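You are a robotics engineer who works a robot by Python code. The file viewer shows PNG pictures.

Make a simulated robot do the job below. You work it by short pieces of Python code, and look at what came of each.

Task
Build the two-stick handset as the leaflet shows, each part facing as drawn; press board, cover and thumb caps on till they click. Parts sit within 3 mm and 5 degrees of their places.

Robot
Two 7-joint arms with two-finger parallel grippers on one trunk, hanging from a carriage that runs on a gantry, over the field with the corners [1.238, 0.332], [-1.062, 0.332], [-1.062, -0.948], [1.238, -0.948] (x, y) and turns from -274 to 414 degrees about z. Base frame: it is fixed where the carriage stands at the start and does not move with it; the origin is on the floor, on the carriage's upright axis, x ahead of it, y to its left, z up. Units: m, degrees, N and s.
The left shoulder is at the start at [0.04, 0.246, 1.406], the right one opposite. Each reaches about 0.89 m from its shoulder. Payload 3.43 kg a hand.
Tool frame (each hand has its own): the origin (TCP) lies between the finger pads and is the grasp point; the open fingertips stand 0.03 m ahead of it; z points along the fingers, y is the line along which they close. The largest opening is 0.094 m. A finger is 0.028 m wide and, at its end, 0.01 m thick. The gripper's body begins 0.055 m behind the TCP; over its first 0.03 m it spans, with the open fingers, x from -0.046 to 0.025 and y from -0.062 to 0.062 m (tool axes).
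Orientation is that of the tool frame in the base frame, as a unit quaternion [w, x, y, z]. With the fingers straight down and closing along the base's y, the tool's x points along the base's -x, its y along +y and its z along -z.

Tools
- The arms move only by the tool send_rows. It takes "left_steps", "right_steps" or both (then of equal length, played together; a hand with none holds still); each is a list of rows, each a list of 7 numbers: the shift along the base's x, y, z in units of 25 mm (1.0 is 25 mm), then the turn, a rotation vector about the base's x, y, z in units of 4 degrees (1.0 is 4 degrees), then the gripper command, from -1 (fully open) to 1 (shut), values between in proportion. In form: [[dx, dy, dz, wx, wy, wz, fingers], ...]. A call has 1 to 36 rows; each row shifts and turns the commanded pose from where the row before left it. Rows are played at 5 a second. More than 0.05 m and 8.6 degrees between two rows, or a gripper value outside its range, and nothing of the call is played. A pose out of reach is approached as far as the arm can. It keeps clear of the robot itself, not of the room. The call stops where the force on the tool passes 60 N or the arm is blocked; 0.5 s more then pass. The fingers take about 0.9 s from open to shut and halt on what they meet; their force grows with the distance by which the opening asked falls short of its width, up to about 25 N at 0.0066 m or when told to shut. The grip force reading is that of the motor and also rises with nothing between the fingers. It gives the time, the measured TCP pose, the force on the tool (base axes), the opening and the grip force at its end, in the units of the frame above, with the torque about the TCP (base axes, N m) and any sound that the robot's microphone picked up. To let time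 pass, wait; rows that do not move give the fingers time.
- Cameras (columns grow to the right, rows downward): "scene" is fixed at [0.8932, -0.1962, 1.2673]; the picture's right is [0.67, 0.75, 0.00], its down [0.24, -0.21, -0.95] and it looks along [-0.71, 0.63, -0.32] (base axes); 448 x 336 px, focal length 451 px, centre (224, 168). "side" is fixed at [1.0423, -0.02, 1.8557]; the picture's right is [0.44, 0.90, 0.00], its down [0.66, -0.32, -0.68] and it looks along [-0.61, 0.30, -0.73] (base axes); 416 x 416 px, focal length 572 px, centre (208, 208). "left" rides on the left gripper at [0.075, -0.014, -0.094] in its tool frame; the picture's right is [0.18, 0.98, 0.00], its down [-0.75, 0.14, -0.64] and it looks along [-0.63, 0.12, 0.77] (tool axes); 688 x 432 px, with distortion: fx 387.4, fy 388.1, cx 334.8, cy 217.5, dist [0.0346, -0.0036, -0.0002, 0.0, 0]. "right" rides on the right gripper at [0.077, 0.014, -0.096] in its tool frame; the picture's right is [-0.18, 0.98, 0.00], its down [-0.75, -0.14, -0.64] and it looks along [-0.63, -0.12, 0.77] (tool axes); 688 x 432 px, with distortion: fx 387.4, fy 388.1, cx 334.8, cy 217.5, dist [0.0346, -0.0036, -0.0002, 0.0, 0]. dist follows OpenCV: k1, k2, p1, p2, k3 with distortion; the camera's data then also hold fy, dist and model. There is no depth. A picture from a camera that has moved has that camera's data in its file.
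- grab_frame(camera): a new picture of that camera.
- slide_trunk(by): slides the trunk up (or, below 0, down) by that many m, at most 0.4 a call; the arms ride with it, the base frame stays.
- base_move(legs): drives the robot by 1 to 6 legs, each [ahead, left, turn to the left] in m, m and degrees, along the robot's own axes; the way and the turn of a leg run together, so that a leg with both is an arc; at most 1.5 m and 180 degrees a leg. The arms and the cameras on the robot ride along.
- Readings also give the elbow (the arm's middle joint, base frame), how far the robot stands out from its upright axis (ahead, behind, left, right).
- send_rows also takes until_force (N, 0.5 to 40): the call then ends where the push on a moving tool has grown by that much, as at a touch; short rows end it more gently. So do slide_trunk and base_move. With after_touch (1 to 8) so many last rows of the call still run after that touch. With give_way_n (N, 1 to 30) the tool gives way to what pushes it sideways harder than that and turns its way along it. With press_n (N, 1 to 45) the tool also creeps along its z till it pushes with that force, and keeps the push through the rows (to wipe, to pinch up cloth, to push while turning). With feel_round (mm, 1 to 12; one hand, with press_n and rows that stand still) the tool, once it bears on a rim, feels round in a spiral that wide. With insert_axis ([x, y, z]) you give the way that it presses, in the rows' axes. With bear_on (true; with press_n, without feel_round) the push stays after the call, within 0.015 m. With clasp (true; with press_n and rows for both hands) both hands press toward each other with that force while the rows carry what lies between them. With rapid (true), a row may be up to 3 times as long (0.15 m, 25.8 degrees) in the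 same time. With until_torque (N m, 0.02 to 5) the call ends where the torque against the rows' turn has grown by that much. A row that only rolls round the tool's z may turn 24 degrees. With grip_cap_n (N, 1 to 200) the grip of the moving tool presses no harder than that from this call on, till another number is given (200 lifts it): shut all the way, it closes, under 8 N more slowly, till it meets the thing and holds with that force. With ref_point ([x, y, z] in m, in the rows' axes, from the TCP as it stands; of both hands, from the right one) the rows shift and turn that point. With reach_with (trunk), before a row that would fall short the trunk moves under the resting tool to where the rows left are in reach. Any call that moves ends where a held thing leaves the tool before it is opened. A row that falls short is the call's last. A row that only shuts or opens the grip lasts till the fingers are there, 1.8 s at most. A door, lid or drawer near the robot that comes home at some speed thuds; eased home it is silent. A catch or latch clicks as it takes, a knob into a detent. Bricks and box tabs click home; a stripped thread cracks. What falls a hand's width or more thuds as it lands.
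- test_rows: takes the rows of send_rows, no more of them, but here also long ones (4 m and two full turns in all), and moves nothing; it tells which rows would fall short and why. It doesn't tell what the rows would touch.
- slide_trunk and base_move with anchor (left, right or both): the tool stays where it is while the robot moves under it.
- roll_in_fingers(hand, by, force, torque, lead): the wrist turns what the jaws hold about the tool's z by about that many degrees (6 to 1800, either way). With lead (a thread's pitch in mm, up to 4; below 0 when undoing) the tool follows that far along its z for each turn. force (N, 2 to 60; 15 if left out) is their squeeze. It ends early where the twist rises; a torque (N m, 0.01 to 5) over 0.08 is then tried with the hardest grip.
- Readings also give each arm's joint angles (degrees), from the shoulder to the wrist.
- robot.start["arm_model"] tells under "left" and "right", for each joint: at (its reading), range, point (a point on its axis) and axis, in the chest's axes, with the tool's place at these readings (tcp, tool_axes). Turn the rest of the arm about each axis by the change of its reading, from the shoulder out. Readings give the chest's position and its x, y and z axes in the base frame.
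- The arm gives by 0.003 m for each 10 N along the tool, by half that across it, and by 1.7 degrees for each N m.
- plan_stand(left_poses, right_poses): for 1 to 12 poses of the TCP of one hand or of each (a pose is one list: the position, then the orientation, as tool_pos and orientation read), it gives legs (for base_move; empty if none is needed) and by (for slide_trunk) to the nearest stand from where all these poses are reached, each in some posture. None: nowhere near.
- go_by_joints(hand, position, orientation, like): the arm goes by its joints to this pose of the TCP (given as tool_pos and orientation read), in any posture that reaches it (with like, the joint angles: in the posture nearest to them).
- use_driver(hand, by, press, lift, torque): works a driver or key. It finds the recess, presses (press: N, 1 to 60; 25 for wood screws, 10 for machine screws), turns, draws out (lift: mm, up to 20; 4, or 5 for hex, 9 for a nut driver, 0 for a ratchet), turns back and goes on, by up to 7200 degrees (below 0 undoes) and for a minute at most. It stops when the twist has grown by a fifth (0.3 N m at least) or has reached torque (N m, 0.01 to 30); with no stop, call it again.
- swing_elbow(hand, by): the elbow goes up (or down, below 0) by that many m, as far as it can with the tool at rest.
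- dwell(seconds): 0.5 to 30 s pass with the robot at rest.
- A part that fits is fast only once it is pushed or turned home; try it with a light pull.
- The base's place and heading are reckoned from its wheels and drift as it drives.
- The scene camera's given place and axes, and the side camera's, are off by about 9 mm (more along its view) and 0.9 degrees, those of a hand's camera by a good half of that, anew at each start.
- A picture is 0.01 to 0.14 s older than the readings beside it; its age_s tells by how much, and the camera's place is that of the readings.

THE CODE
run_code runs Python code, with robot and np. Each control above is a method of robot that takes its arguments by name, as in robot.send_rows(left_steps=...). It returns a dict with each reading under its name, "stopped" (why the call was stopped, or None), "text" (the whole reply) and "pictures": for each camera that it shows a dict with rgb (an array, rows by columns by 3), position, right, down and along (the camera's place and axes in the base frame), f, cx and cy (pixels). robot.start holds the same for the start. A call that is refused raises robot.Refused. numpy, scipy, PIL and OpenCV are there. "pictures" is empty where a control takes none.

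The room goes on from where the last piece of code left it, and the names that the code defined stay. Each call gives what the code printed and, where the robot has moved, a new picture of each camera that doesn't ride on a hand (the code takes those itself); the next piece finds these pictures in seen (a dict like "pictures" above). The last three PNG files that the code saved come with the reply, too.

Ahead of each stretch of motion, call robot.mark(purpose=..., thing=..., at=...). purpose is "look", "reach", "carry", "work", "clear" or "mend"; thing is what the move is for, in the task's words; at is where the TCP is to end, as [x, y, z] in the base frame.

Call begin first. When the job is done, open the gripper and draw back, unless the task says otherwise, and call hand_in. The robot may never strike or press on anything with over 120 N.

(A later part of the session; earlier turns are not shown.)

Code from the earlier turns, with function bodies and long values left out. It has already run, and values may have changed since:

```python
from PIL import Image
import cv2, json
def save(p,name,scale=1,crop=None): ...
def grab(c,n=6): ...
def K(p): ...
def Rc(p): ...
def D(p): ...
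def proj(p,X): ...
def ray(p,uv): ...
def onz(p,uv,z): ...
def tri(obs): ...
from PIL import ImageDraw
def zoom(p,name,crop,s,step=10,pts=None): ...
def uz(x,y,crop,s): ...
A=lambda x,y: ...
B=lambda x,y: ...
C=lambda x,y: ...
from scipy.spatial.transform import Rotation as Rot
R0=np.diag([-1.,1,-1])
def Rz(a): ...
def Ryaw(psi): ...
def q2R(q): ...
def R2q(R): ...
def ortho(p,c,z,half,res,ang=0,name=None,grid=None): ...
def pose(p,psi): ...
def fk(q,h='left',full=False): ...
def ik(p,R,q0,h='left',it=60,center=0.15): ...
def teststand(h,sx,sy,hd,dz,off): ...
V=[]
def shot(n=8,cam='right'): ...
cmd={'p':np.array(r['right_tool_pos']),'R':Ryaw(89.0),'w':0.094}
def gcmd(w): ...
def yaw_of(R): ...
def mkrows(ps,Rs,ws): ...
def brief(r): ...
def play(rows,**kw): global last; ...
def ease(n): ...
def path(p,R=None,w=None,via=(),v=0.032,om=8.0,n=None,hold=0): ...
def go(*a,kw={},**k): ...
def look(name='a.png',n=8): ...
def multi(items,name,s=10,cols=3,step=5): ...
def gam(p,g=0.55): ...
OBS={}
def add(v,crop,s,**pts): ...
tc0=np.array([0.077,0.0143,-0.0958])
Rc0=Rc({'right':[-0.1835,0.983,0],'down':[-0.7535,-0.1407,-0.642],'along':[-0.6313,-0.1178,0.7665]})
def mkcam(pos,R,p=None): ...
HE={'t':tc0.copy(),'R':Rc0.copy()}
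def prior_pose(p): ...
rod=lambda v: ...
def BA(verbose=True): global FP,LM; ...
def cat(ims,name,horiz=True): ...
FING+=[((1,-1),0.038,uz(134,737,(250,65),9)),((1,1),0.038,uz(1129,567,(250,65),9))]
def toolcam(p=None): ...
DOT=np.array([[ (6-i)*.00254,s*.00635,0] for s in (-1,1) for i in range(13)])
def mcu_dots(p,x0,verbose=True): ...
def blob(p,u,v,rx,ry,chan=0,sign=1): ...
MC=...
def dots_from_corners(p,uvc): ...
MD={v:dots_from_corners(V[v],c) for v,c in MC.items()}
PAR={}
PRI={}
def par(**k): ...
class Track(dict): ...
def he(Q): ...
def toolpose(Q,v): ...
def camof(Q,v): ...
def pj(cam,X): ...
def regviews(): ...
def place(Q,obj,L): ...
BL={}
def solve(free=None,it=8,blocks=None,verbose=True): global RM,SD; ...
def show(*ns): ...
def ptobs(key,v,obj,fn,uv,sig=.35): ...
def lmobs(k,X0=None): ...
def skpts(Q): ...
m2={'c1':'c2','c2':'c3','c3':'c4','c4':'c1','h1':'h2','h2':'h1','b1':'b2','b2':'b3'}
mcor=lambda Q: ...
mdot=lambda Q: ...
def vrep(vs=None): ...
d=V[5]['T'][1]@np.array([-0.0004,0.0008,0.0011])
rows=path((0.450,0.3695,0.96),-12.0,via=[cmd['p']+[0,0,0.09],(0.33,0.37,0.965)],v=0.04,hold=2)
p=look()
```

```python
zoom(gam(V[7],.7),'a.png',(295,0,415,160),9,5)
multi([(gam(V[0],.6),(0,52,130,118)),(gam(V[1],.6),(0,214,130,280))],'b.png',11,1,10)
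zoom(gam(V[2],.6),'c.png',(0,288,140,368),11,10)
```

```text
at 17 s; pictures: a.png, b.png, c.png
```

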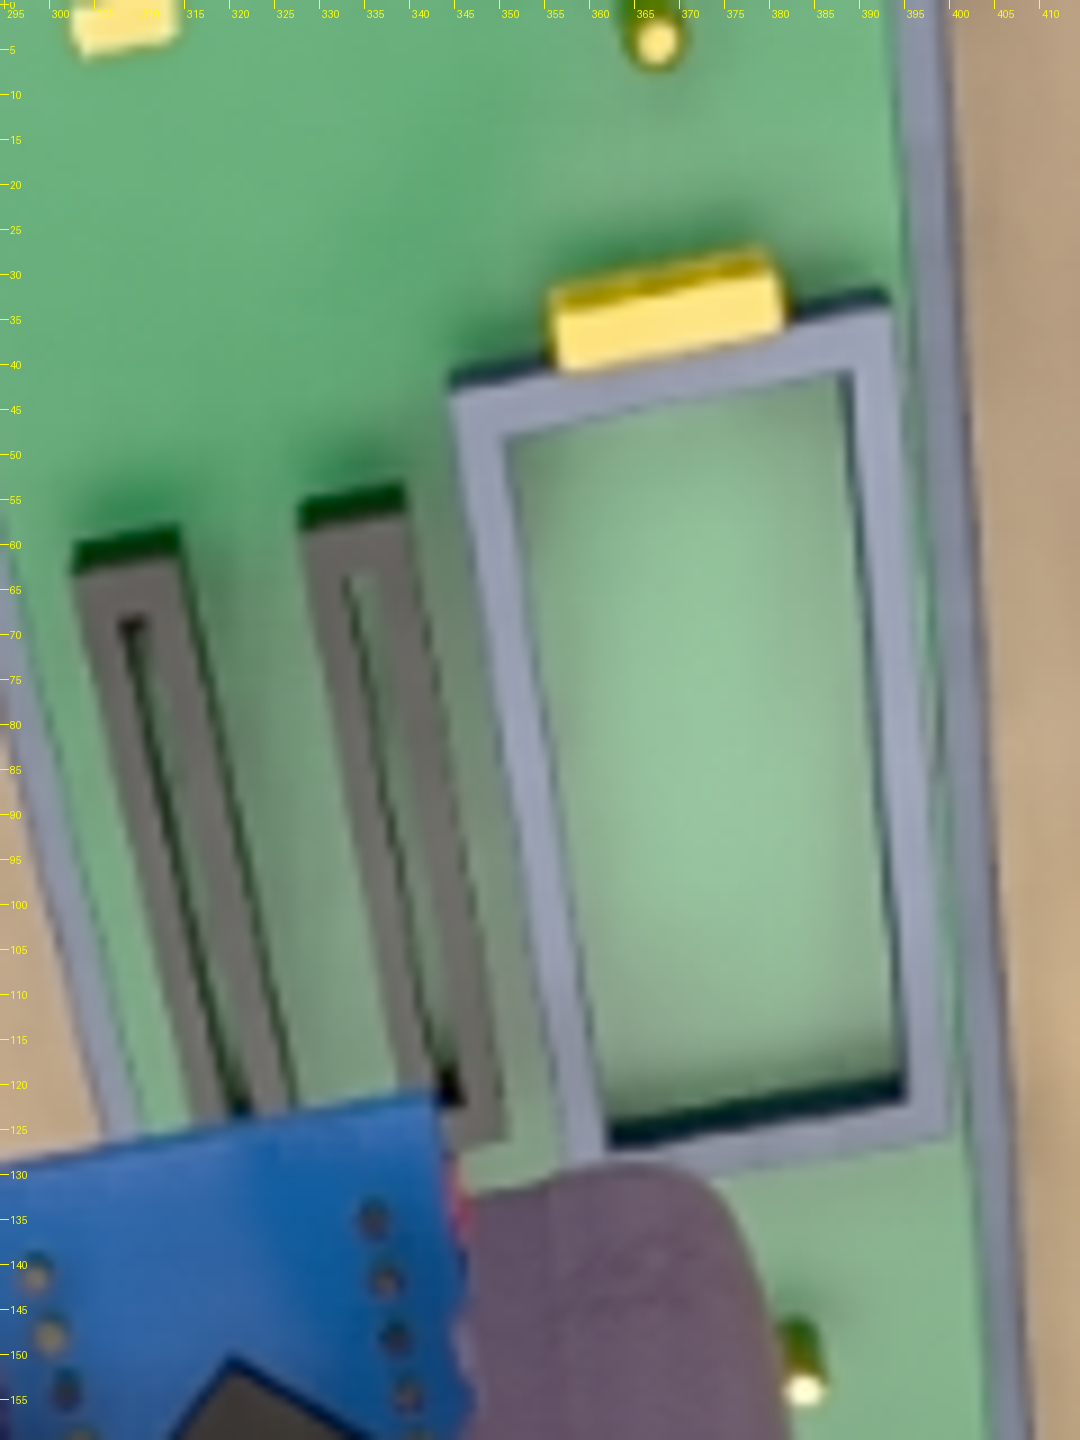

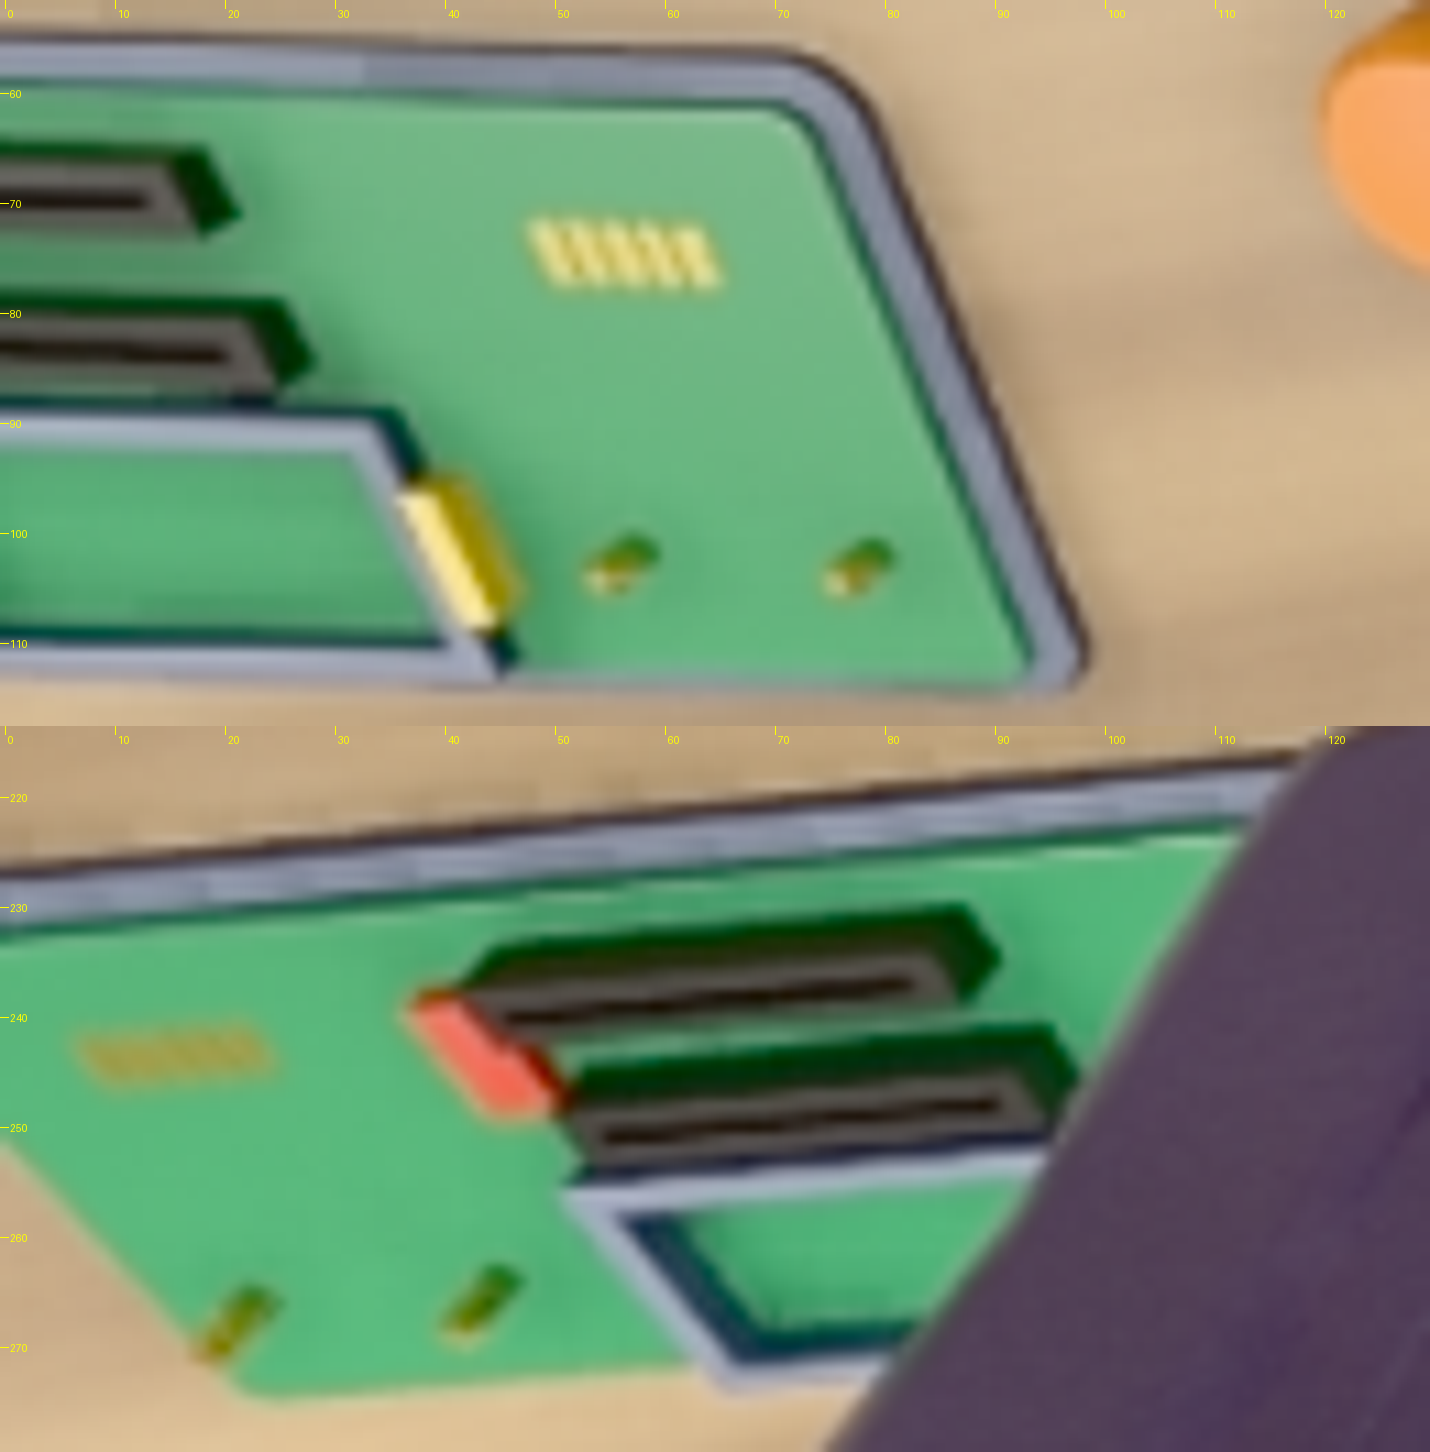

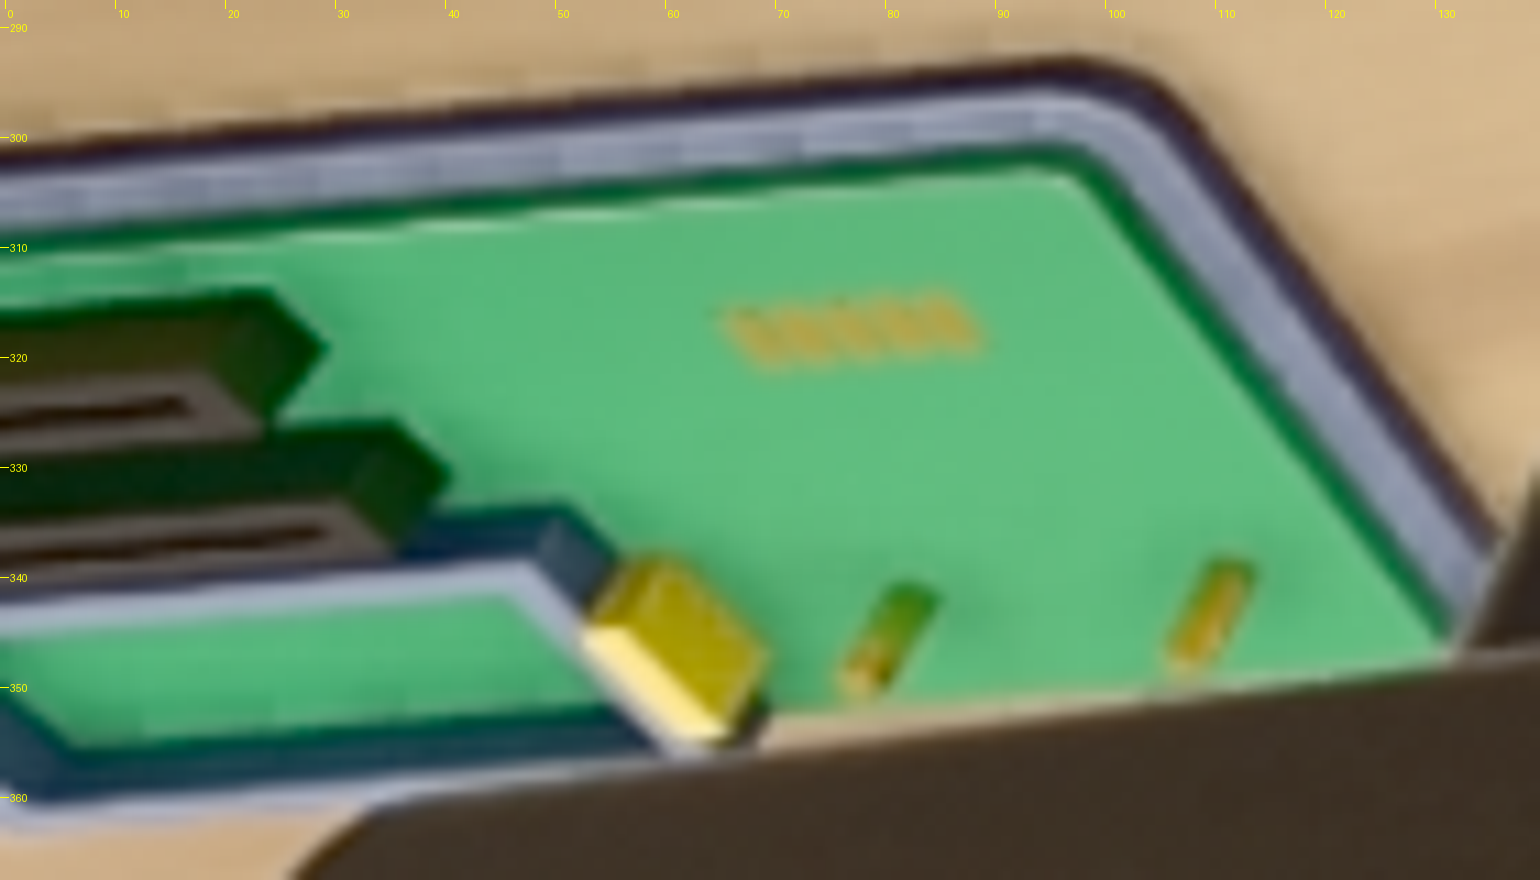

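```python
for k in [k for k in BL if k[0]=='L' and k[1] in('pad1','pin1','pin2','hd1','hd2')]: BL.pop(k)
BL.pop(('L','b7',1));BL.pop(('s1c2',4))
par(B0=([454,382.5,-11.5],20),gk=([6.5,67,26,69.5,28.5,3.5],[2,3,3,3,3,2]),hk=([0,-13,6.5,18.4,2.9,16,.75,12.5],[1,3,.3,2,1,2,.3,3]),ck=([0,12.5,23.5,11.7,2.5,10.5],[1,3,3,3,1,3]),pk=([48,10.5,13.6,13.3,-14.7],[2,.5,.3,3,.5]))
def bp(Q,n):
    gz=Q['gk'][0];t=n[0]
    if t in 'HhSs':
        hu,hv,hs,hl,hw,sl,sw,hz=Q['hk'];_,i,su,sv=n;vc=hv+(2*i-1)*hs
        return (hu+su*hl,vc+sv*hw,hz if t=='H' else gz) if t in 'Hh' else (hu+su*sl,vc+sv*sw,hz)
    if t in 'OoIi':
        cu,cv,cl,cw,w,cz=Q['ck'];_,su,sv=n;w=w if t in 'Ii' else 0
        return (cu+su*(cl-w),cv+sv*(cw-w),cz if t in 'OI' else gz)
    pu,ps,pv,pz,dv=Q['pk']
    if t=='P': return ([-pu-ps,-pu+ps,pu-ps,pu+ps][n[1]-1],pv,pz)
    if t=='D': return ([-pu,pu][n[1]-1],dv,gz+.2)
def bobs(v,org,s,d,obj='B0'):
    for n,(x,y) in d.items(): ptobs(('B',n,v),v,obj,lambda Q,n=n:bp(Q,n),uz(x,y,org,s),.35)
bobs(7,(295,0),9,{('H',0,-1,-1):(69,577),('H',0,-1,1):(182,556),('h',0,-1,-1):(74,541),('h',0,-1,1):(182,523),('H',1,-1,-1):(296,535),('H',1,-1,1):(407,513),('h',1,-1,-1):(296,502),('h',1,-1,1):(403,481),('H',1,1,1):(510,1139),
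('S',0,-1,0):(132,616),('S',1,-1,0):(357,573),('S',1,1,1):(467,1106),('O',-1,-1):(447,395),('O',-1,1):(892,307),('O',1,1):(952,1132),('o',-1,-1):(446,371),('o',-1,1):(881,284),('I',-1,-1):(502,438),('I',-1,1):(853,369),('I',1,1):(908,1102),('I',1,-1):(607,1152),('i',1,-1):(605,1120),('P',2):(657,42),('P',3):(804,1391)})
bobs(0,(0,52),11,{('H',0,-1,-1):(163,165),('H',0,-1,1):(199,239),('h',0,-1,-1):(205,147),('h',0,-1,1):(243,215),('S',0,-1,0):(151,202),('H',1,-1,-1):(243,318),('H',1,-1,1):(279,391),('h',1,-1,-1):(283,299),('h',1,-1,1):(318,364),('S',1,-1,0):(230,356),
('O',-1,-1):(372,421),('O',-1,1):(499,680),('o',-1,-1):(400,407),('I',-1,-1):(351,453),('I',-1,1):(450,650),('P',1):(840,581),('P',2):(601,578),('D',1):(625,255)})
bobs(1,(0,148),11,{('H',0,-1,-1):(920,952),('H',0,-1,1):(962,1005),('h',0,-1,-1):(962,903),('h',0,-1,1):(1005,957),('h',0,1,-1):(495,943),('S',0,-1,0):(915,983),('S',0,1,0):(502,1018),('H',1,-1,-1):(1008,1072),('H',1,-1,1):(1050,1128),('h',1,-1,-1):(1046,1023),('S',1,-1,0):(1004,1102),('S',1,1,0):(600,1138),
('O',1,-1):(558,1190),('O',1,1):(722,1394),('I',1,-1):(613,1213),('I',1,1):(733,1365),('P',3):(463,1335),('P',4):(209,1355),('D',2):(175,1055)})
bobs(2,(0,288),11,{('H',0,-1,-1):(203,370),('H',0,-1,1):(265,432),('h',0,-1,-1):(268,287),('h',0,-1,1):(331,348),('S',0,-1,0):(190,405),('H',1,-1,-1):(335,497),('H',1,-1,1):(395,558),('h',1,-1,-1):(394,416),('h',1,-1,1):(455,474),('S',1,-1,0):(327,531),('O',-1,-1):(527,560),('o',-1,-1):(565,501),('I',-1,-1):(508,593),('P',1):(1184,668),('P',2):(860,688),('D',1):(853,332)})
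BL['same']=lambda Q:np.array([Q['hk'][2]-Q['mk'][4],Q['pk'][1]-Q['sk'][5],Q['pk'][2]-Q['sk'][4],(Q['mk'][3]-2.54)*6])/.04
def track(k,v0,v1,r=4e-3,search=2e-3,res=1e-4,X=None):
    X=PAR['L'+k]*1e-3 if X is None else X
    c0=onz(V[v0]['c'],OBS[k][v0],X[2])[0]
    a=np.array(ortho(V[v0]['c'],c0,X[2],r,res)).astype('float32');b=np.array(ortho(V[v1]['c'],c0,X[2],r+search,res)).astype('float32')
    m=cv2.matchTemplate(b,a,cv2.TM_CCOEFF_NORMED);j,i=np.unravel_index(m.argmax(),m.shape)
    return proj(V[v1]['c'],c0+[i*res-search,search-j*res,0])[0],m.max()
solve()
for k in ('bdot','bV','b7'):
    for v in (1,4,6):
        u,q=track(k,5,v);OBS[k][v]=u
    lmobs(k)
for n in ('c1','h1'):
    u,q=track('s1'+n,5,6,r=2.5e-3,X=place(PAR,'s1',skpts(PAR)[n])[0]);ptobs(('s1'+n,6),6,'s1',lambda Q,n=n:skpts(Q)[n],u)
u,q=track('s2b2',5,6,r=2e-3,X=place(PAR,'s2',skpts(PAR)['b3'])[0]);print(u,q,OBS['s2b2'][5])
d6=[(439,380),(457,438),(472,496),(487,553),(502,606),(516,660),(530,711),(543,763),(557,814),(570,862),(583,910),(596,956),(608,1003),(779,323),(791,382),(801,441),(813,498),(825,554),(835,608),(845,662)]
d6=np.array([blob(V[6],*uz(x,y,(250,100),9),2.9,3.0) for x,y in d6])
par(mC=(PAR['mB'],3))
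ptobs(('md',6),6,'mC',lambda Q:mdot(Q)[:20],d6,.3)
ptobs(('mc',6),6,'mC',lambda Q:np.array(mcor(Q))[[0,1,3]],[uz(x,y,(250,100),9) for x,y in ((338,291),(841,205),(562,1061))])
solve(); show('he','fp','zt','sk','mk','B0','gk','hk','ck','pk');vrep()
def inhand(obj,v):
    o=PAR[obj];T=V[v]['T'];return T[1].T@(np.r_[o[:2],PAR['zt']]*1e-3-T[0]),T[1].T@Rz(o[2])
G=inhand('mC',6);print(G[0],Rot.from_matrix(G[1]@R0).as_rotvec(degrees=True))
print([blob(V[7],*u,2.9,3.0)-u for u in d6[[5,6,7,8,12,18,19]]])
```

```text
worst [(('B', ('I', -1, 1), 7), 1.4), (('s1h1', 0), 1.3), (('B', ('H', 0, -1, 1), 7), 1.3), (('s2c1', 2), 1.2), (('B', ('H', 0, -1, 1), 1), 1.1)]
[341.5786 312.5911] 0.9640546 [343. 312.]
worst [(('B', ('I', -1, 1), 7), 1.4), (('s1h1', 0), 1.3), (('B', ('H', 0, -1, 1), 7), 1.3), (('s2c1', 2), 1.2), (('B', ('H', 0, -1, 1), 1), 1.1)]
he [-0.69  2.32  2.62 -0.4   0.54 -0.16] +- [0.31 0.21 0.46 0.07 0.1  0.08]
fp [-0.17  0.83 -0.02] +- [0.09 0.09 0.3 ]
zt [839.93] +- [0.65]
sk [18.14 17.89 14.63  1.6  13.59 10.53  7.84 13.63 29.17 14.75] +- [0.1  0.11 0.06 0.1  0.09 0.06 0.09 0.18 0.18 0.13]
mk [18.93  9.57  8.21  2.54  6.5   1.3   0.01] +- [0.06 0.04 0.41 0.01 0.02 0.11 0.05]
B0 [457.09 381.58 -12.28] +- [0.61 0.45 0.12]
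gk [ 7.03 67.   26.   69.5  28.5   3.5 ] +- [0.44 3.   3.   3.   3.   2.  ]
hk [  0.04 -12.44   6.49  18.89   3.09  16.33   0.85  12.91] +- [0.15 0.16 0.03 0.09 0.05 0.1  0.17 0.43]
ck [ 0.05 12.49 24.23 12.07  2.68 11.62] +- [0.15 0.15 0.1  0.07 0.08 0.46]
pk [ 49.94  10.54  13.58  13.67 -13.65] +- [0.15 0.06 0.1  0.46 0.21]
0 T-cmd [0.3  1.17 0.05] [-0.02 -0.02 -0.03] dev [-0.09  0.16  0.1   0.02  0.02  0.  ]
1 T-cmd [0.55 0.78 0.52] [ 0.11 -0.02 -0.03] dev [-0.23 -0.25  0.23  0.02 -0.02 -0.04]
2 T-cmd [0.98 1.27 0.68] [0.07 0.   0.21] dev [-0.21  0.25 -0.08 -0.01  0.01  0.03]
3 T-cmd [1.49 1.16 0.31] [ 0.07 -0.   -0.08] dev [0. 0. 0. 0. 0. 0.]
4 T-cmd [ 0.95  1.04 -0.39] [-0.11 -0.08  0.08] dev [ 0.22  0.23 -0.63 -0.    0.02 -0.01]
5 T-cmd [ 1.7   0.81 -0.62] [-0.28 -0.17  0.24] dev [ 0.04 -0.48  0.4  -0.02 -0.01  0.02]
6 T-cmd [ 1.48  1.15 -0.15] [-0.21 -0.06 -0.22] dev [ 0.48 -0.14 -0.02 -0.01 -0.01 -0.  ]
7 T-cmd [1.39 1.27 0.38] [ 0.02  0.02 -0.06] dev [-0.19  0.23  0.01  0.    0.01  0.01]
[ 0.0002 -0.      0.0351] [-0.1101 -0.1933 -0.0551]
[array([-0.0171, -0.0737]), array([ 0.0512, -0.0337]), array([ 0.0479, -0.0415]), array([-0.0455, -0.1377]), array([-0.1767, -0.0207]), array([-0.1661, -0.0713]), array([-0.1272,  0.0159])]
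at 17 s; pictures: none, as the robot has not moved
```

```python
def target(G,Xobj,ang):
    R=Rz(ang)@G[1].T; return np.array(Xobj)-R@G[0],R
def tocmd(T,v=-1):
    Tv=V[v]['T'];c=V[v]['cmd']; return T[0]-(Tv[0]-c[0]),T[1]
hk=PAR['hk'];B=PAR['B0']
Gm=(G[0],R0.copy())
T=target(Gm,place(PAR,'B0',(hk[0],hk[1],hk[7]+3))[0],B[2]);pc,Rcm=tocmd(T);print(pc-cmd['p'])
robot.mark(purpose='carry',thing='board',at=T[0].tolist())
go(pc,Rcm,hold=2);p=look()
zoom(gam(p,.7),'b.png',(240,0,440,225),6,10)
```

```text
[ 0.0033 -0.0014 -0.0695]
t 18.5 stop None pos [0.4544, 0.3704, 0.8912] cmd [0.4533 0.3681 0.8905] yaw -12.40 tilt [-0.01 -0.11] F [-0.2, 1.2, -0.7] M [0.02, 0.03, -0.02] open 0.0179 grip 24.4 q [79.7, 35.2, -122.5, 87.8, -51.3, -6.8, -116.0] chest 1.4065 {'right_mean force': [-0.04, 0.35, 0.01], "right joints allow a turn about the tool's z of": [310.0, -60.0]}
view 8 cam in tool [ 0.0773  0.0134 -0.0952]
at 19 s; pictures: scene, side, a.png, b.png
```

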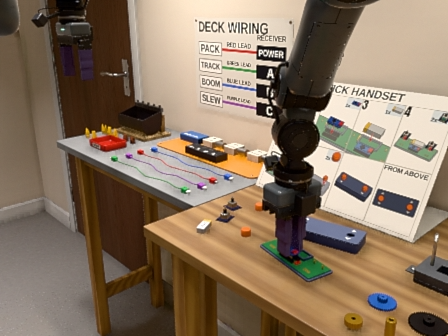

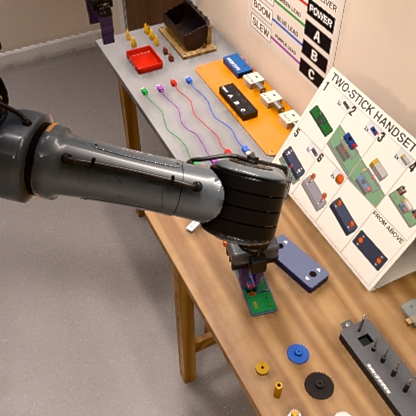

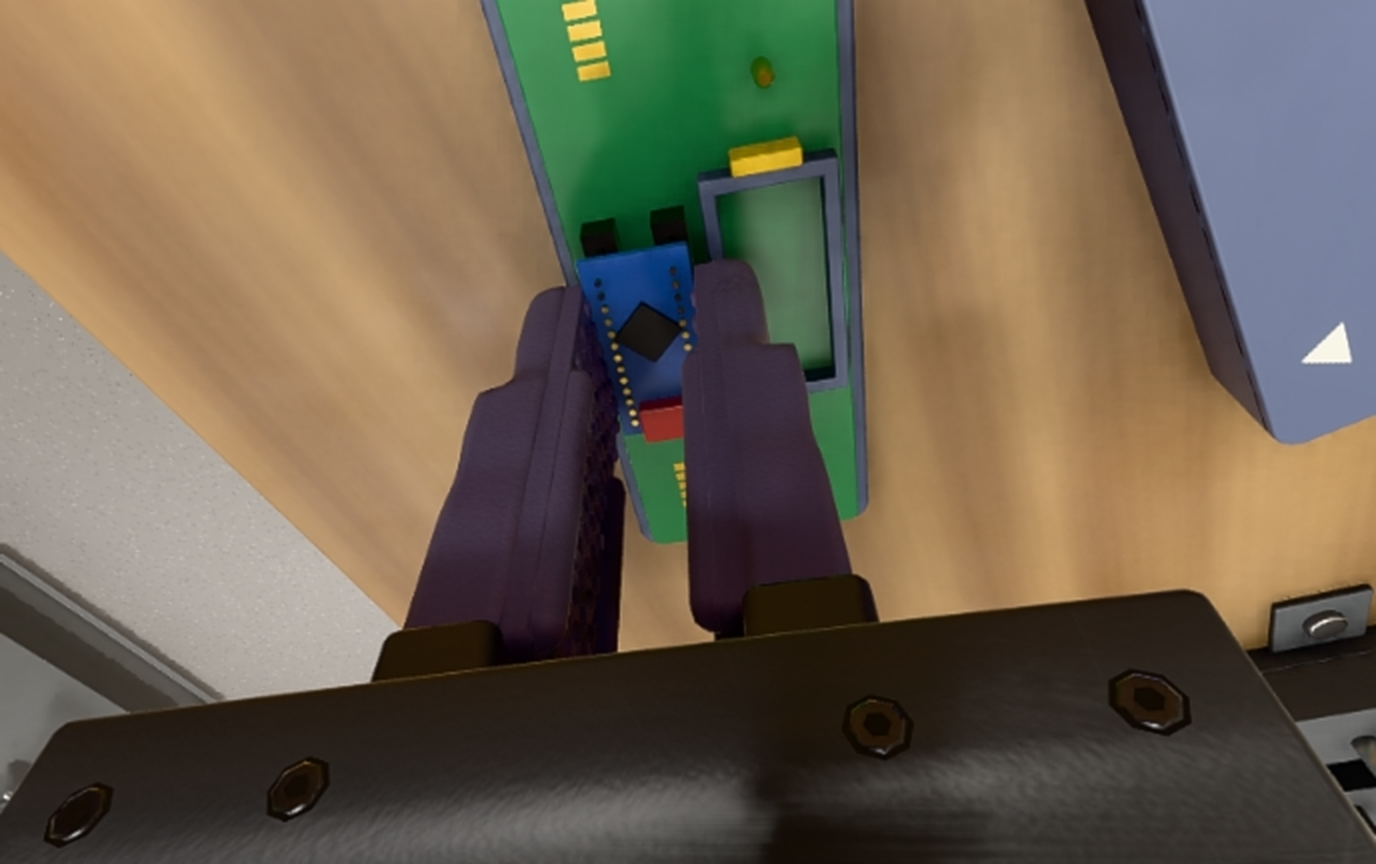

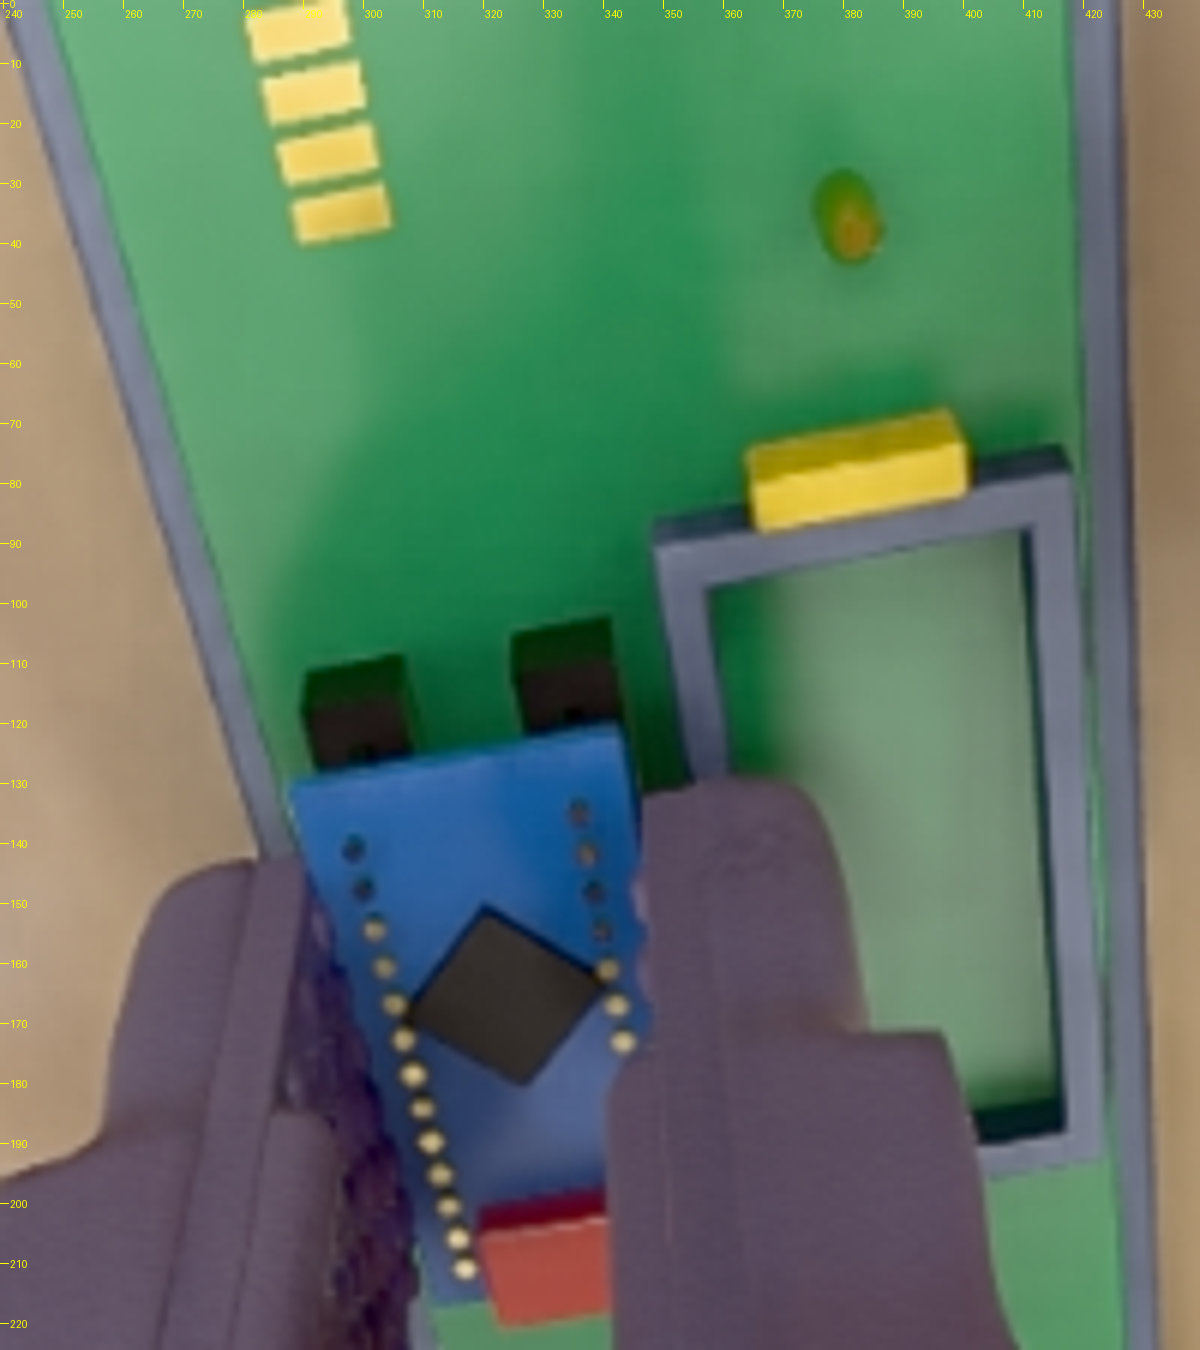

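```python
bobs(8,(240,0),6,{('H',0,-1,-1):(301,708),('H',0,-1,1):(407,691),('h',0,-1,-1):(305,671),('h',0,-1,1):(404,654),('H',1,-1,-1):(512,674),('H',1,-1,1):(615,656),('h',1,-1,-1):(510,634),('h',1,-1,1):(610,615),
('S',0,-1,0):(364,747),('S',1,-1,0):(571,709),('O',-1,-1):(653,545),('O',-1,1):(1073,471),('O',1,1):(1105,1155),('o',-1,-1):(651,519),('o',-1,1):(1061,443),('I',-1,-1):(705,589),('I',-1,1):(1033,525),('I',1,1):(1067,1129),('P',2):(854,236)})
solve();show('he','B0','hk','mk');vrep([6,7,8])
def relB(G,v,B='B0'):
    T=V[v]['T'];X=(T[0]+T[1]@G[0])*1e3;b=PAR[B];R=Rz(-b[2])
    return R@(X-np.r_[b[:2],PAR['zt']]),Rot.from_matrix(R@T[1]@G[1]).as_rotvec(degrees=True)
G=inhand('mC',6);print(G[0],relB(G,8))
def overlay(p,lines,crop,s,name,g=.7):
    im=Image.fromarray(gam(p,g)['rgb']).crop(crop); im=im.resize((im.width*s,im.height*s),Image.BICUBIC);d=ImageDraw.Draw(im)
    for X,col in lines:
        uv=(proj(p,X)-crop[:2]+.5)*s
        if len(uv)==1: x,y=uv[0];d.line([(x-4,y),(x+4,y)],fill=col);d.line([(x,y-4),(x,y+4)],fill=col)
        else: d.line([tuple(x) for x in uv],fill=col)
    if name: im.save(name)
    return im
SQ=[(-1,-1),(-1,1),(1,1),(1,-1),(-1,-1)]
def baselines(B='B0'):
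    L=[[bp(PAR,(t,i,*s)) for s in SQ] for t in 'HS' for i in (0,1)]+[[bp(PAR,(t,*s)) for s in SQ] for t in 'OI']+[[bp(PAR,('P',i))] for i in (1,2,3,4)]
    return [(place(PAR,B,l),'cyan') for l in L]
def held(G,v,L): T=V[v]['T'];return T[0]+(G[0]+np.atleast_2d(np.array(L,float))*1e-3@G[1].T)@T[1].T
X=held(G,8,mdot(PAR));X2=X.copy();X2[:,2]=(PAR['zt']+PAR['hk'][7])*1e-3
overlay(V[8]['c'],baselines()+[(x[None],'red') for x in X2]+[(x[None],'yellow') for x in X],(275,65,430,225),8,'a.png')
```

```text
worst [(('B', ('H', 0, -1, 1), 8), 2.2), (('B', ('O', -1, -1), 8), 1.6), (('B', ('S', 0, -1, 0), 8), 1.5), (('s1h1', 0), 1.4), (('B', ('I', -1, 1), 8), 1.2)]
he [-0.73  2.23  2.65 -0.43  0.55 -0.18] +- [0.3  0.19 0.45 0.07 0.09 0.07]
B0 [456.89 381.65 -12.26] +- [0.5  0.36 0.1 ]
hk [  0.12 -12.4    6.48  18.93   3.11  16.24   0.86  12.8 ] +- [0.14 0.14 0.03 0.08 0.03 0.09 0.17 0.41]
mk [18.92  9.57  8.22  2.54  6.5   1.3   0.01] +- [0.06 0.04 0.4  0.01 0.02 0.11 0.05]
6 T-cmd [ 1.42  1.16 -0.14] [-0.21 -0.06 -0.22] dev [ 0.42 -0.13 -0.01 -0.   -0.01 -0.  ]
7 T-cmd [1.23 1.34 0.31] [ 0.02  0.03 -0.04] dev [-0.36  0.3  -0.07  0.    0.01  0.02]
8 T-cmd [1.1  1.73 0.44] [-0.13  0.05 -0.12] dev [ 0.31 -0.14  0.08  0.01 -0.01 -0.03]
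[ 0.0002 -0.      0.0351] (array([ -0.1331, -12.1663,  15.9594]), array([-0.0317, -0.1739, -0.0797]))
at 19 s; pictures: a.png
```

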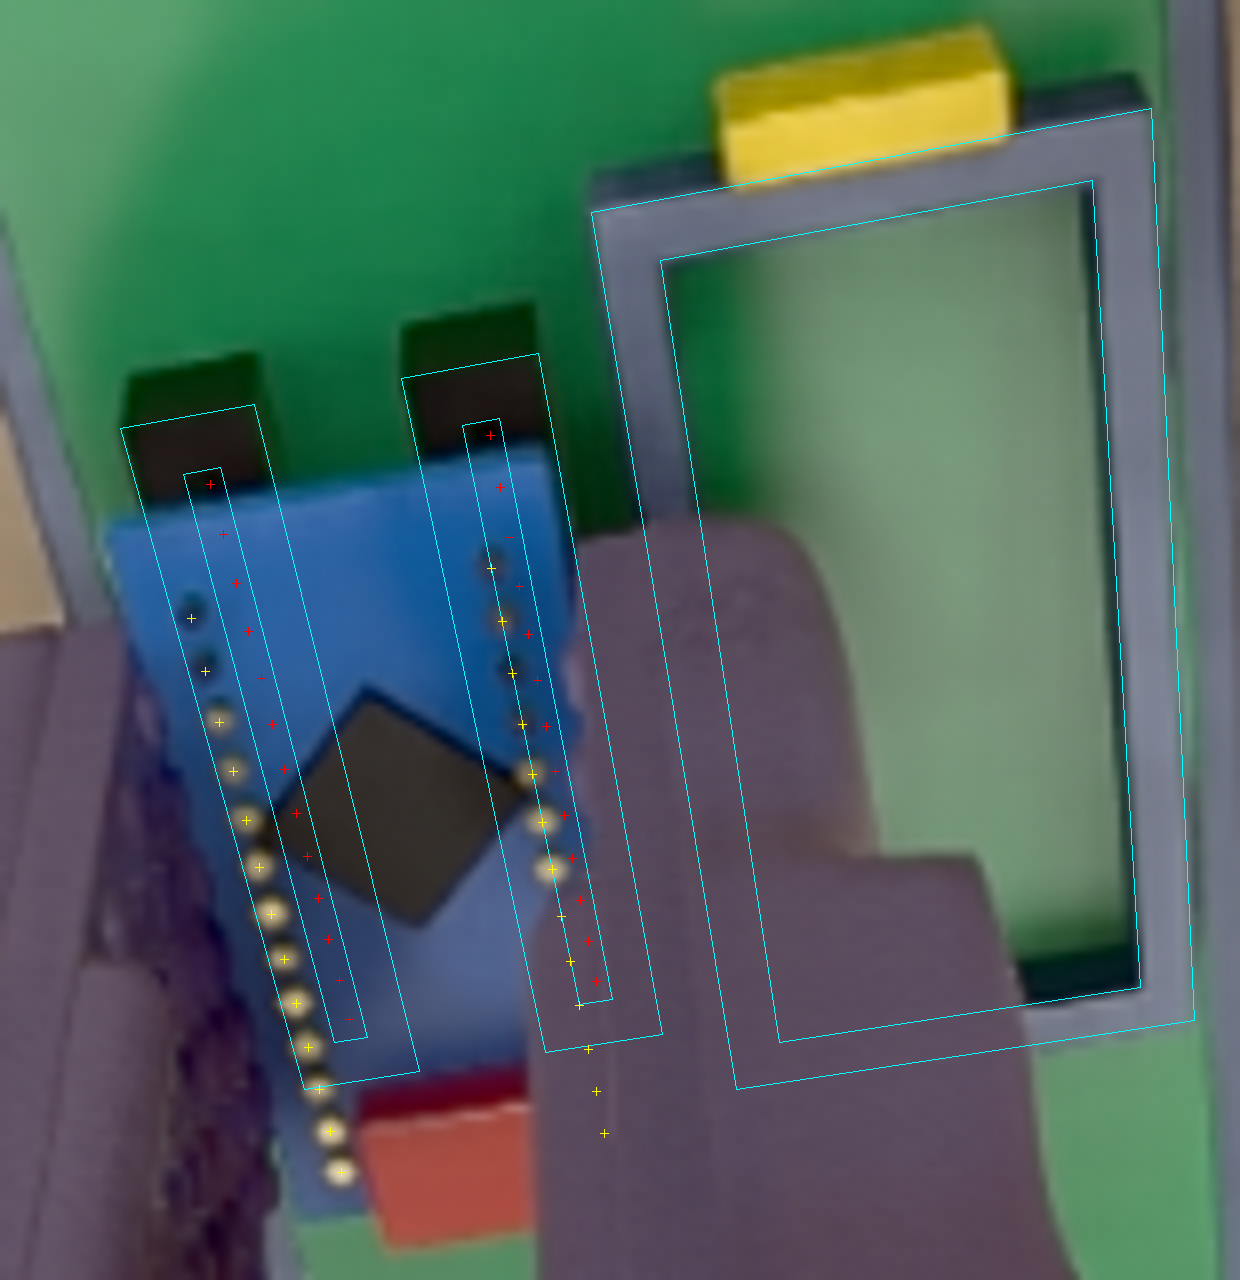

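```python
def down(dxy,dz,step=0.001,w=None,**kw):
    g=gcmd(cmd['w'] if w is None else w); n=int(np.ceil(dz/step))
    rows=[[0,0,-dz/n/.025,0,0,0,g] for i in range(n)]; rows[0][0]=float(dxy[0]/.025);rows[0][1]=float(dxy[1]/.025)
    if len(dxy)>2: rows[0][5]=float(dxy[2]/4)
    r=play(rows,**kw)
    if r['stopped']: cmd['p'][2]=r['right_tool_pos'][2]-0.0003
    return r
d=Rz(PAR['B0'][2])@np.array([.25,-.23,0])*1e-3
robot.mark(purpose='work',thing='board',at=[0.4545,0.3697,0.882])
r=down(d[:2],0.0095,0.0012,until_force=4);p=look()
zoom(gam(p,.7),'b.png',(240,0,440,225),6,10)
print(r['text'][-600:])
```

```text
t 20.7 stop stopped in row 8 (right hand): the force on the tool changed by as much as was asked; the commanded pose now lies on the row's line, as far along as the tool got pos [0.4559, 0.3685, 0.8837] cmd [0.4535 0.3678 0.881 ] yaw -12.40 tilt [-0.01 -0.11] F [0.4, 0.3, -1.0] M [-0.02, 0.0, -0.03] open 0.0179 grip 25.4 q [78.9, 34.8, -122.7, 86.7, -50.7, -6.8, -116.5] chest 1.4065 {"right joints allow a turn about the tool's z of": [310.0, -60.0], 'heard': 'snap', 'stopped in row 8 (right hand)': "the force on the tool changed by as much as was asked; the commanded pose now lies on the row's line, as far along as the tool got"}
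view 9 cam in tool [ 0.0771  0.0148 -0.0962]
: 25.4
right_joint angles: [78.9, 34.8, -122.7, 86.7, -50.7, -6.8, -116.5]
right_elbow: [0.6262, 0.2319, 1.331]
right joints allow a turn about the tool's z of: [310.0, -60.0]
trunk travel left (down, up): [-0.719, 0.062]
robot x, y, heading: [0.1996, -0.0847, 88.9]
stands out: [0.525, 0.094, 0.617, 0.502]
chest position: [0.2012, -0.0835, 1.4065]
chest axes: [[0.0184, 0.9998, 0.0], [-0.9998, 0.0184, 0.0], [0.0, 0.0, 1.0]]
heard: snap
stopped in row 8 (right hand): the force on the tool changed by as much as was asked; the commanded pose now lies on the row's line, as far along as the tool got
at 21 s; pictures: scene, side, a.png, b.png
```

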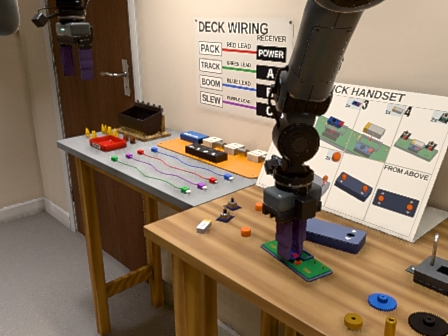

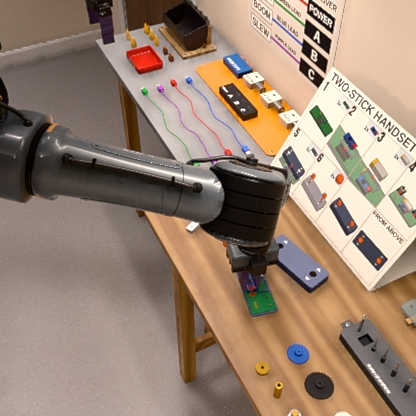

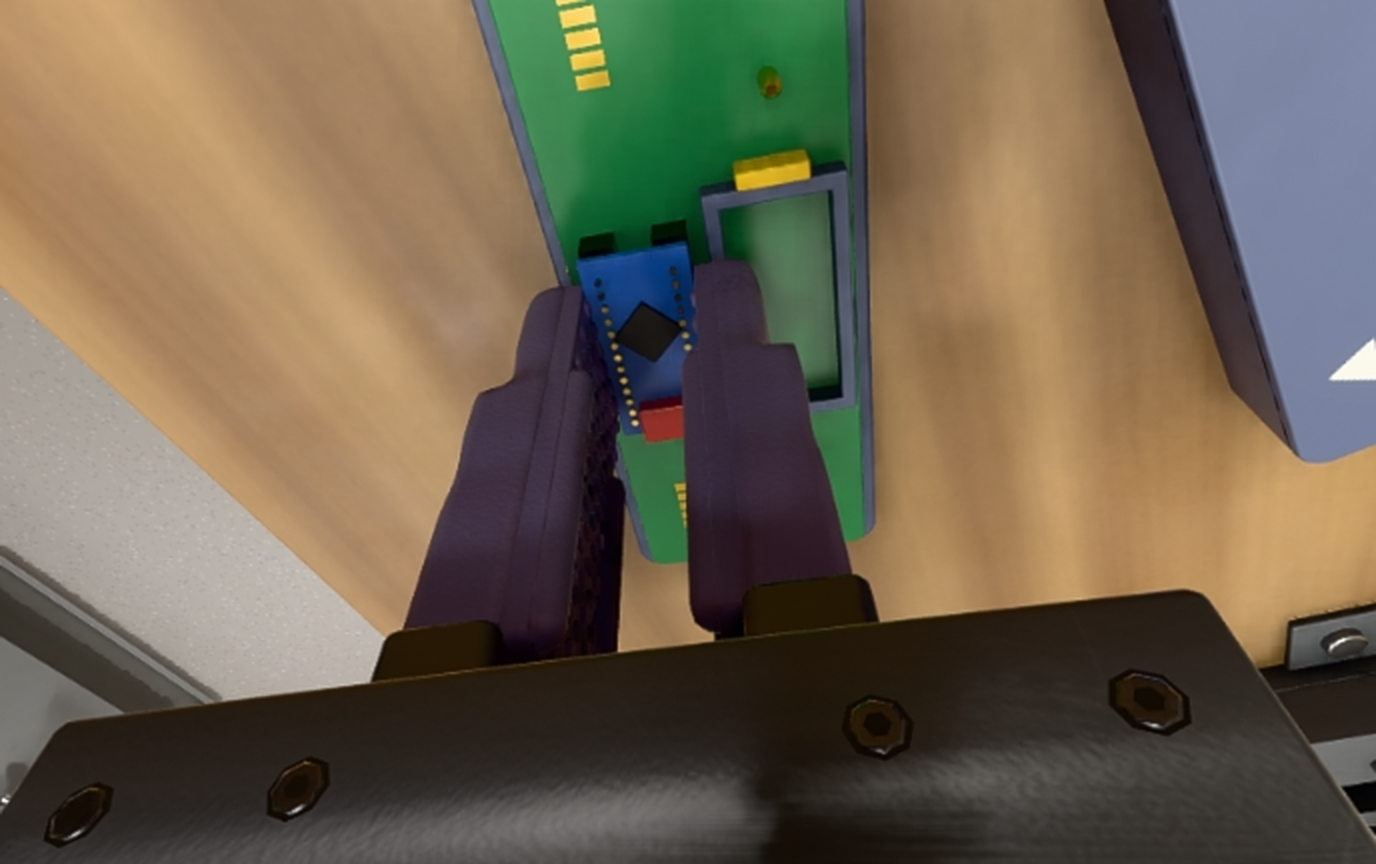

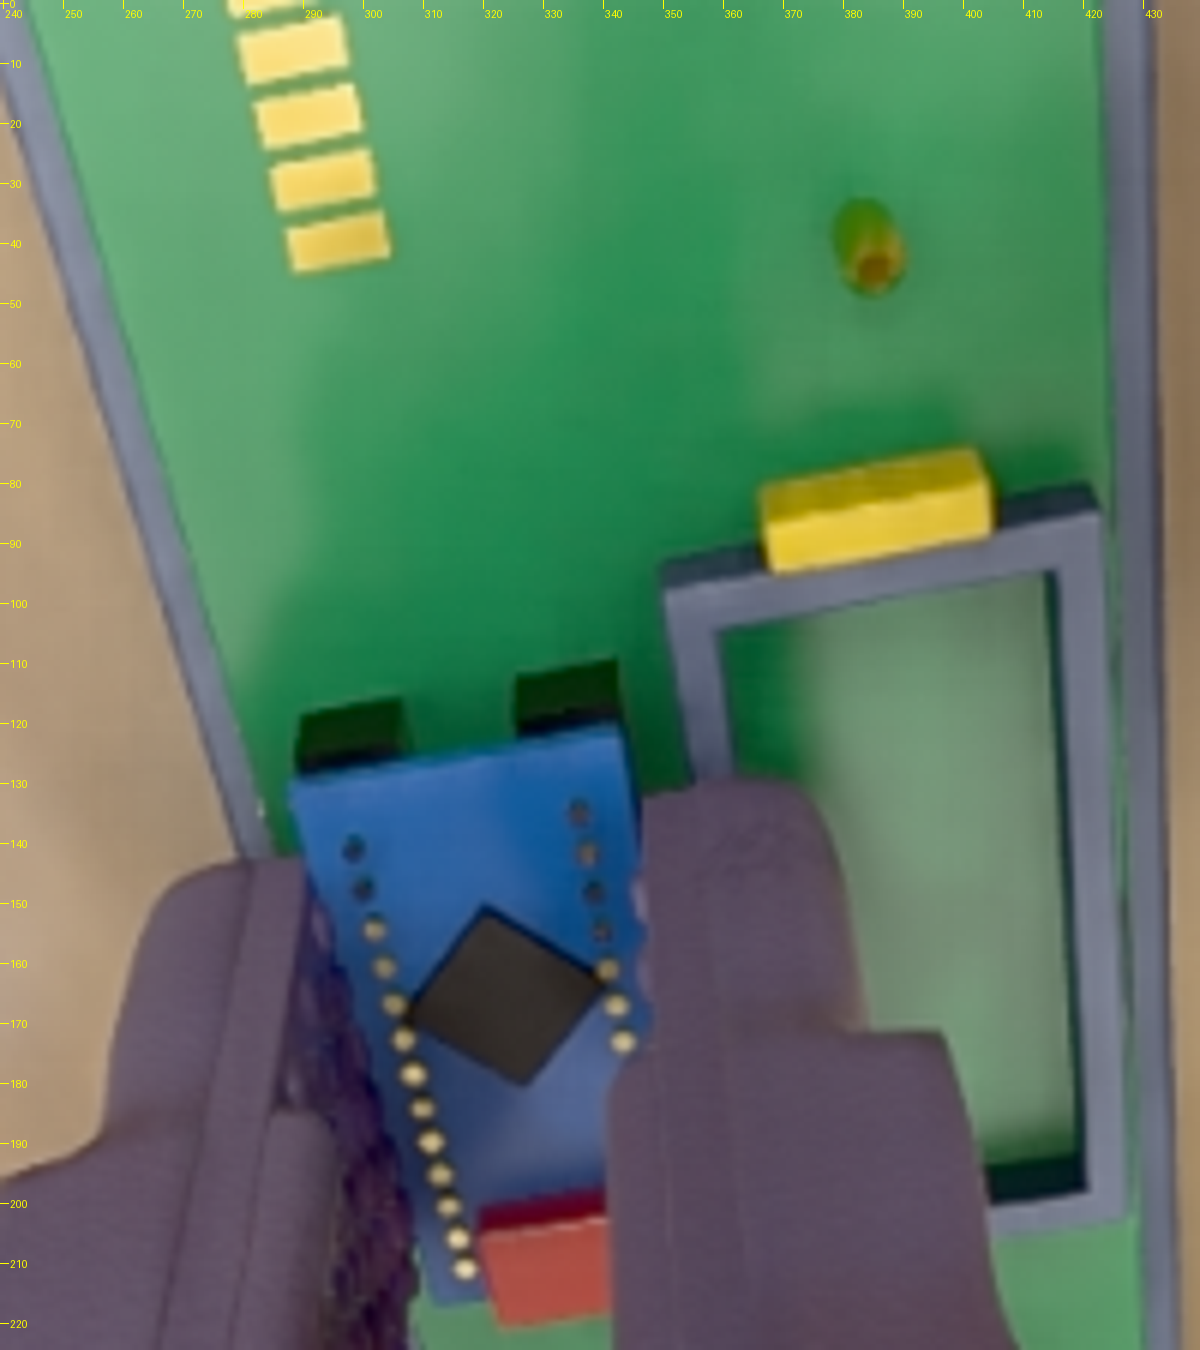

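```python
bobs(9,(240,0),6,{('h',0,-1,-1):(299,713),('h',0,-1,1):(403,695),('h',1,-1,-1):(512,676),('h',1,-1,1):(617,656),('O',-1,-1):(661,591),('O',-1,1):(1102,511),('O',1,1):(1129,1217),('o',-1,-1):(659,561),('o',-1,1):(1088,481),('I',-1,-1):(716,633),('I',-1,1):(1057,570),('I',1,1):(1089,1191),('P',2):(874,268)})
solve();print(relB(G,9));vrep([9])
r=down((0,0),0.006,0.001,until_force=15);p=look()
zoom(gam(p,.7),'b.png',(240,0,440,225),6,10)
```

```text
worst [(('B', ('H', 0, -1, 1), 8), 2.1), (('B', ('O', -1, -1), 8), 1.7), (('B', ('S', 0, -1, 0), 8), 1.5), (('s1h1', 0), 1.4), (('B', ('I', -1, 1), 8), 1.3)]
(array([  0.5086, -12.4403,   8.3086]), array([-0.0867, -0.1974, -0.0152]))
9 T-cmd [1.66 1.41 0.03] [-0.19  0.04 -0.1 ] dev [-0.71  0.62 -0.51 -0.01  0.01  0.04]
t 22.6 stop stopped in row 6 (right hand): the force on the tool changed by as much as was asked; the commanded pose now lies on the row's line, as far along as the tool got pos [0.4533, 0.3709, 0.8842] cmd [0.4535 0.3678 0.8774] yaw -12.40 tilt [-0.14 -0.22] F [-0.4, -0.7, 1.1] M [-0.02, 0.06, 0.02] open 0.0179 grip 24.8 q [78.8, 34.8, -122.6, 86.7, -50.6, -6.8, -116.5] chest 1.4064 {"right joints allow a turn about the tool's z of": [310.0, -60.0], 'stopped in row 6 (right hand)': "the force on the tool changed by as much as was asked; the commanded pose now lies on the row's line, as far along as the tool got"}
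view 10 cam in tool [ 0.0747  0.0127 -0.0955]
at 23 s; pictures: scene, side, a.png, b.png
```

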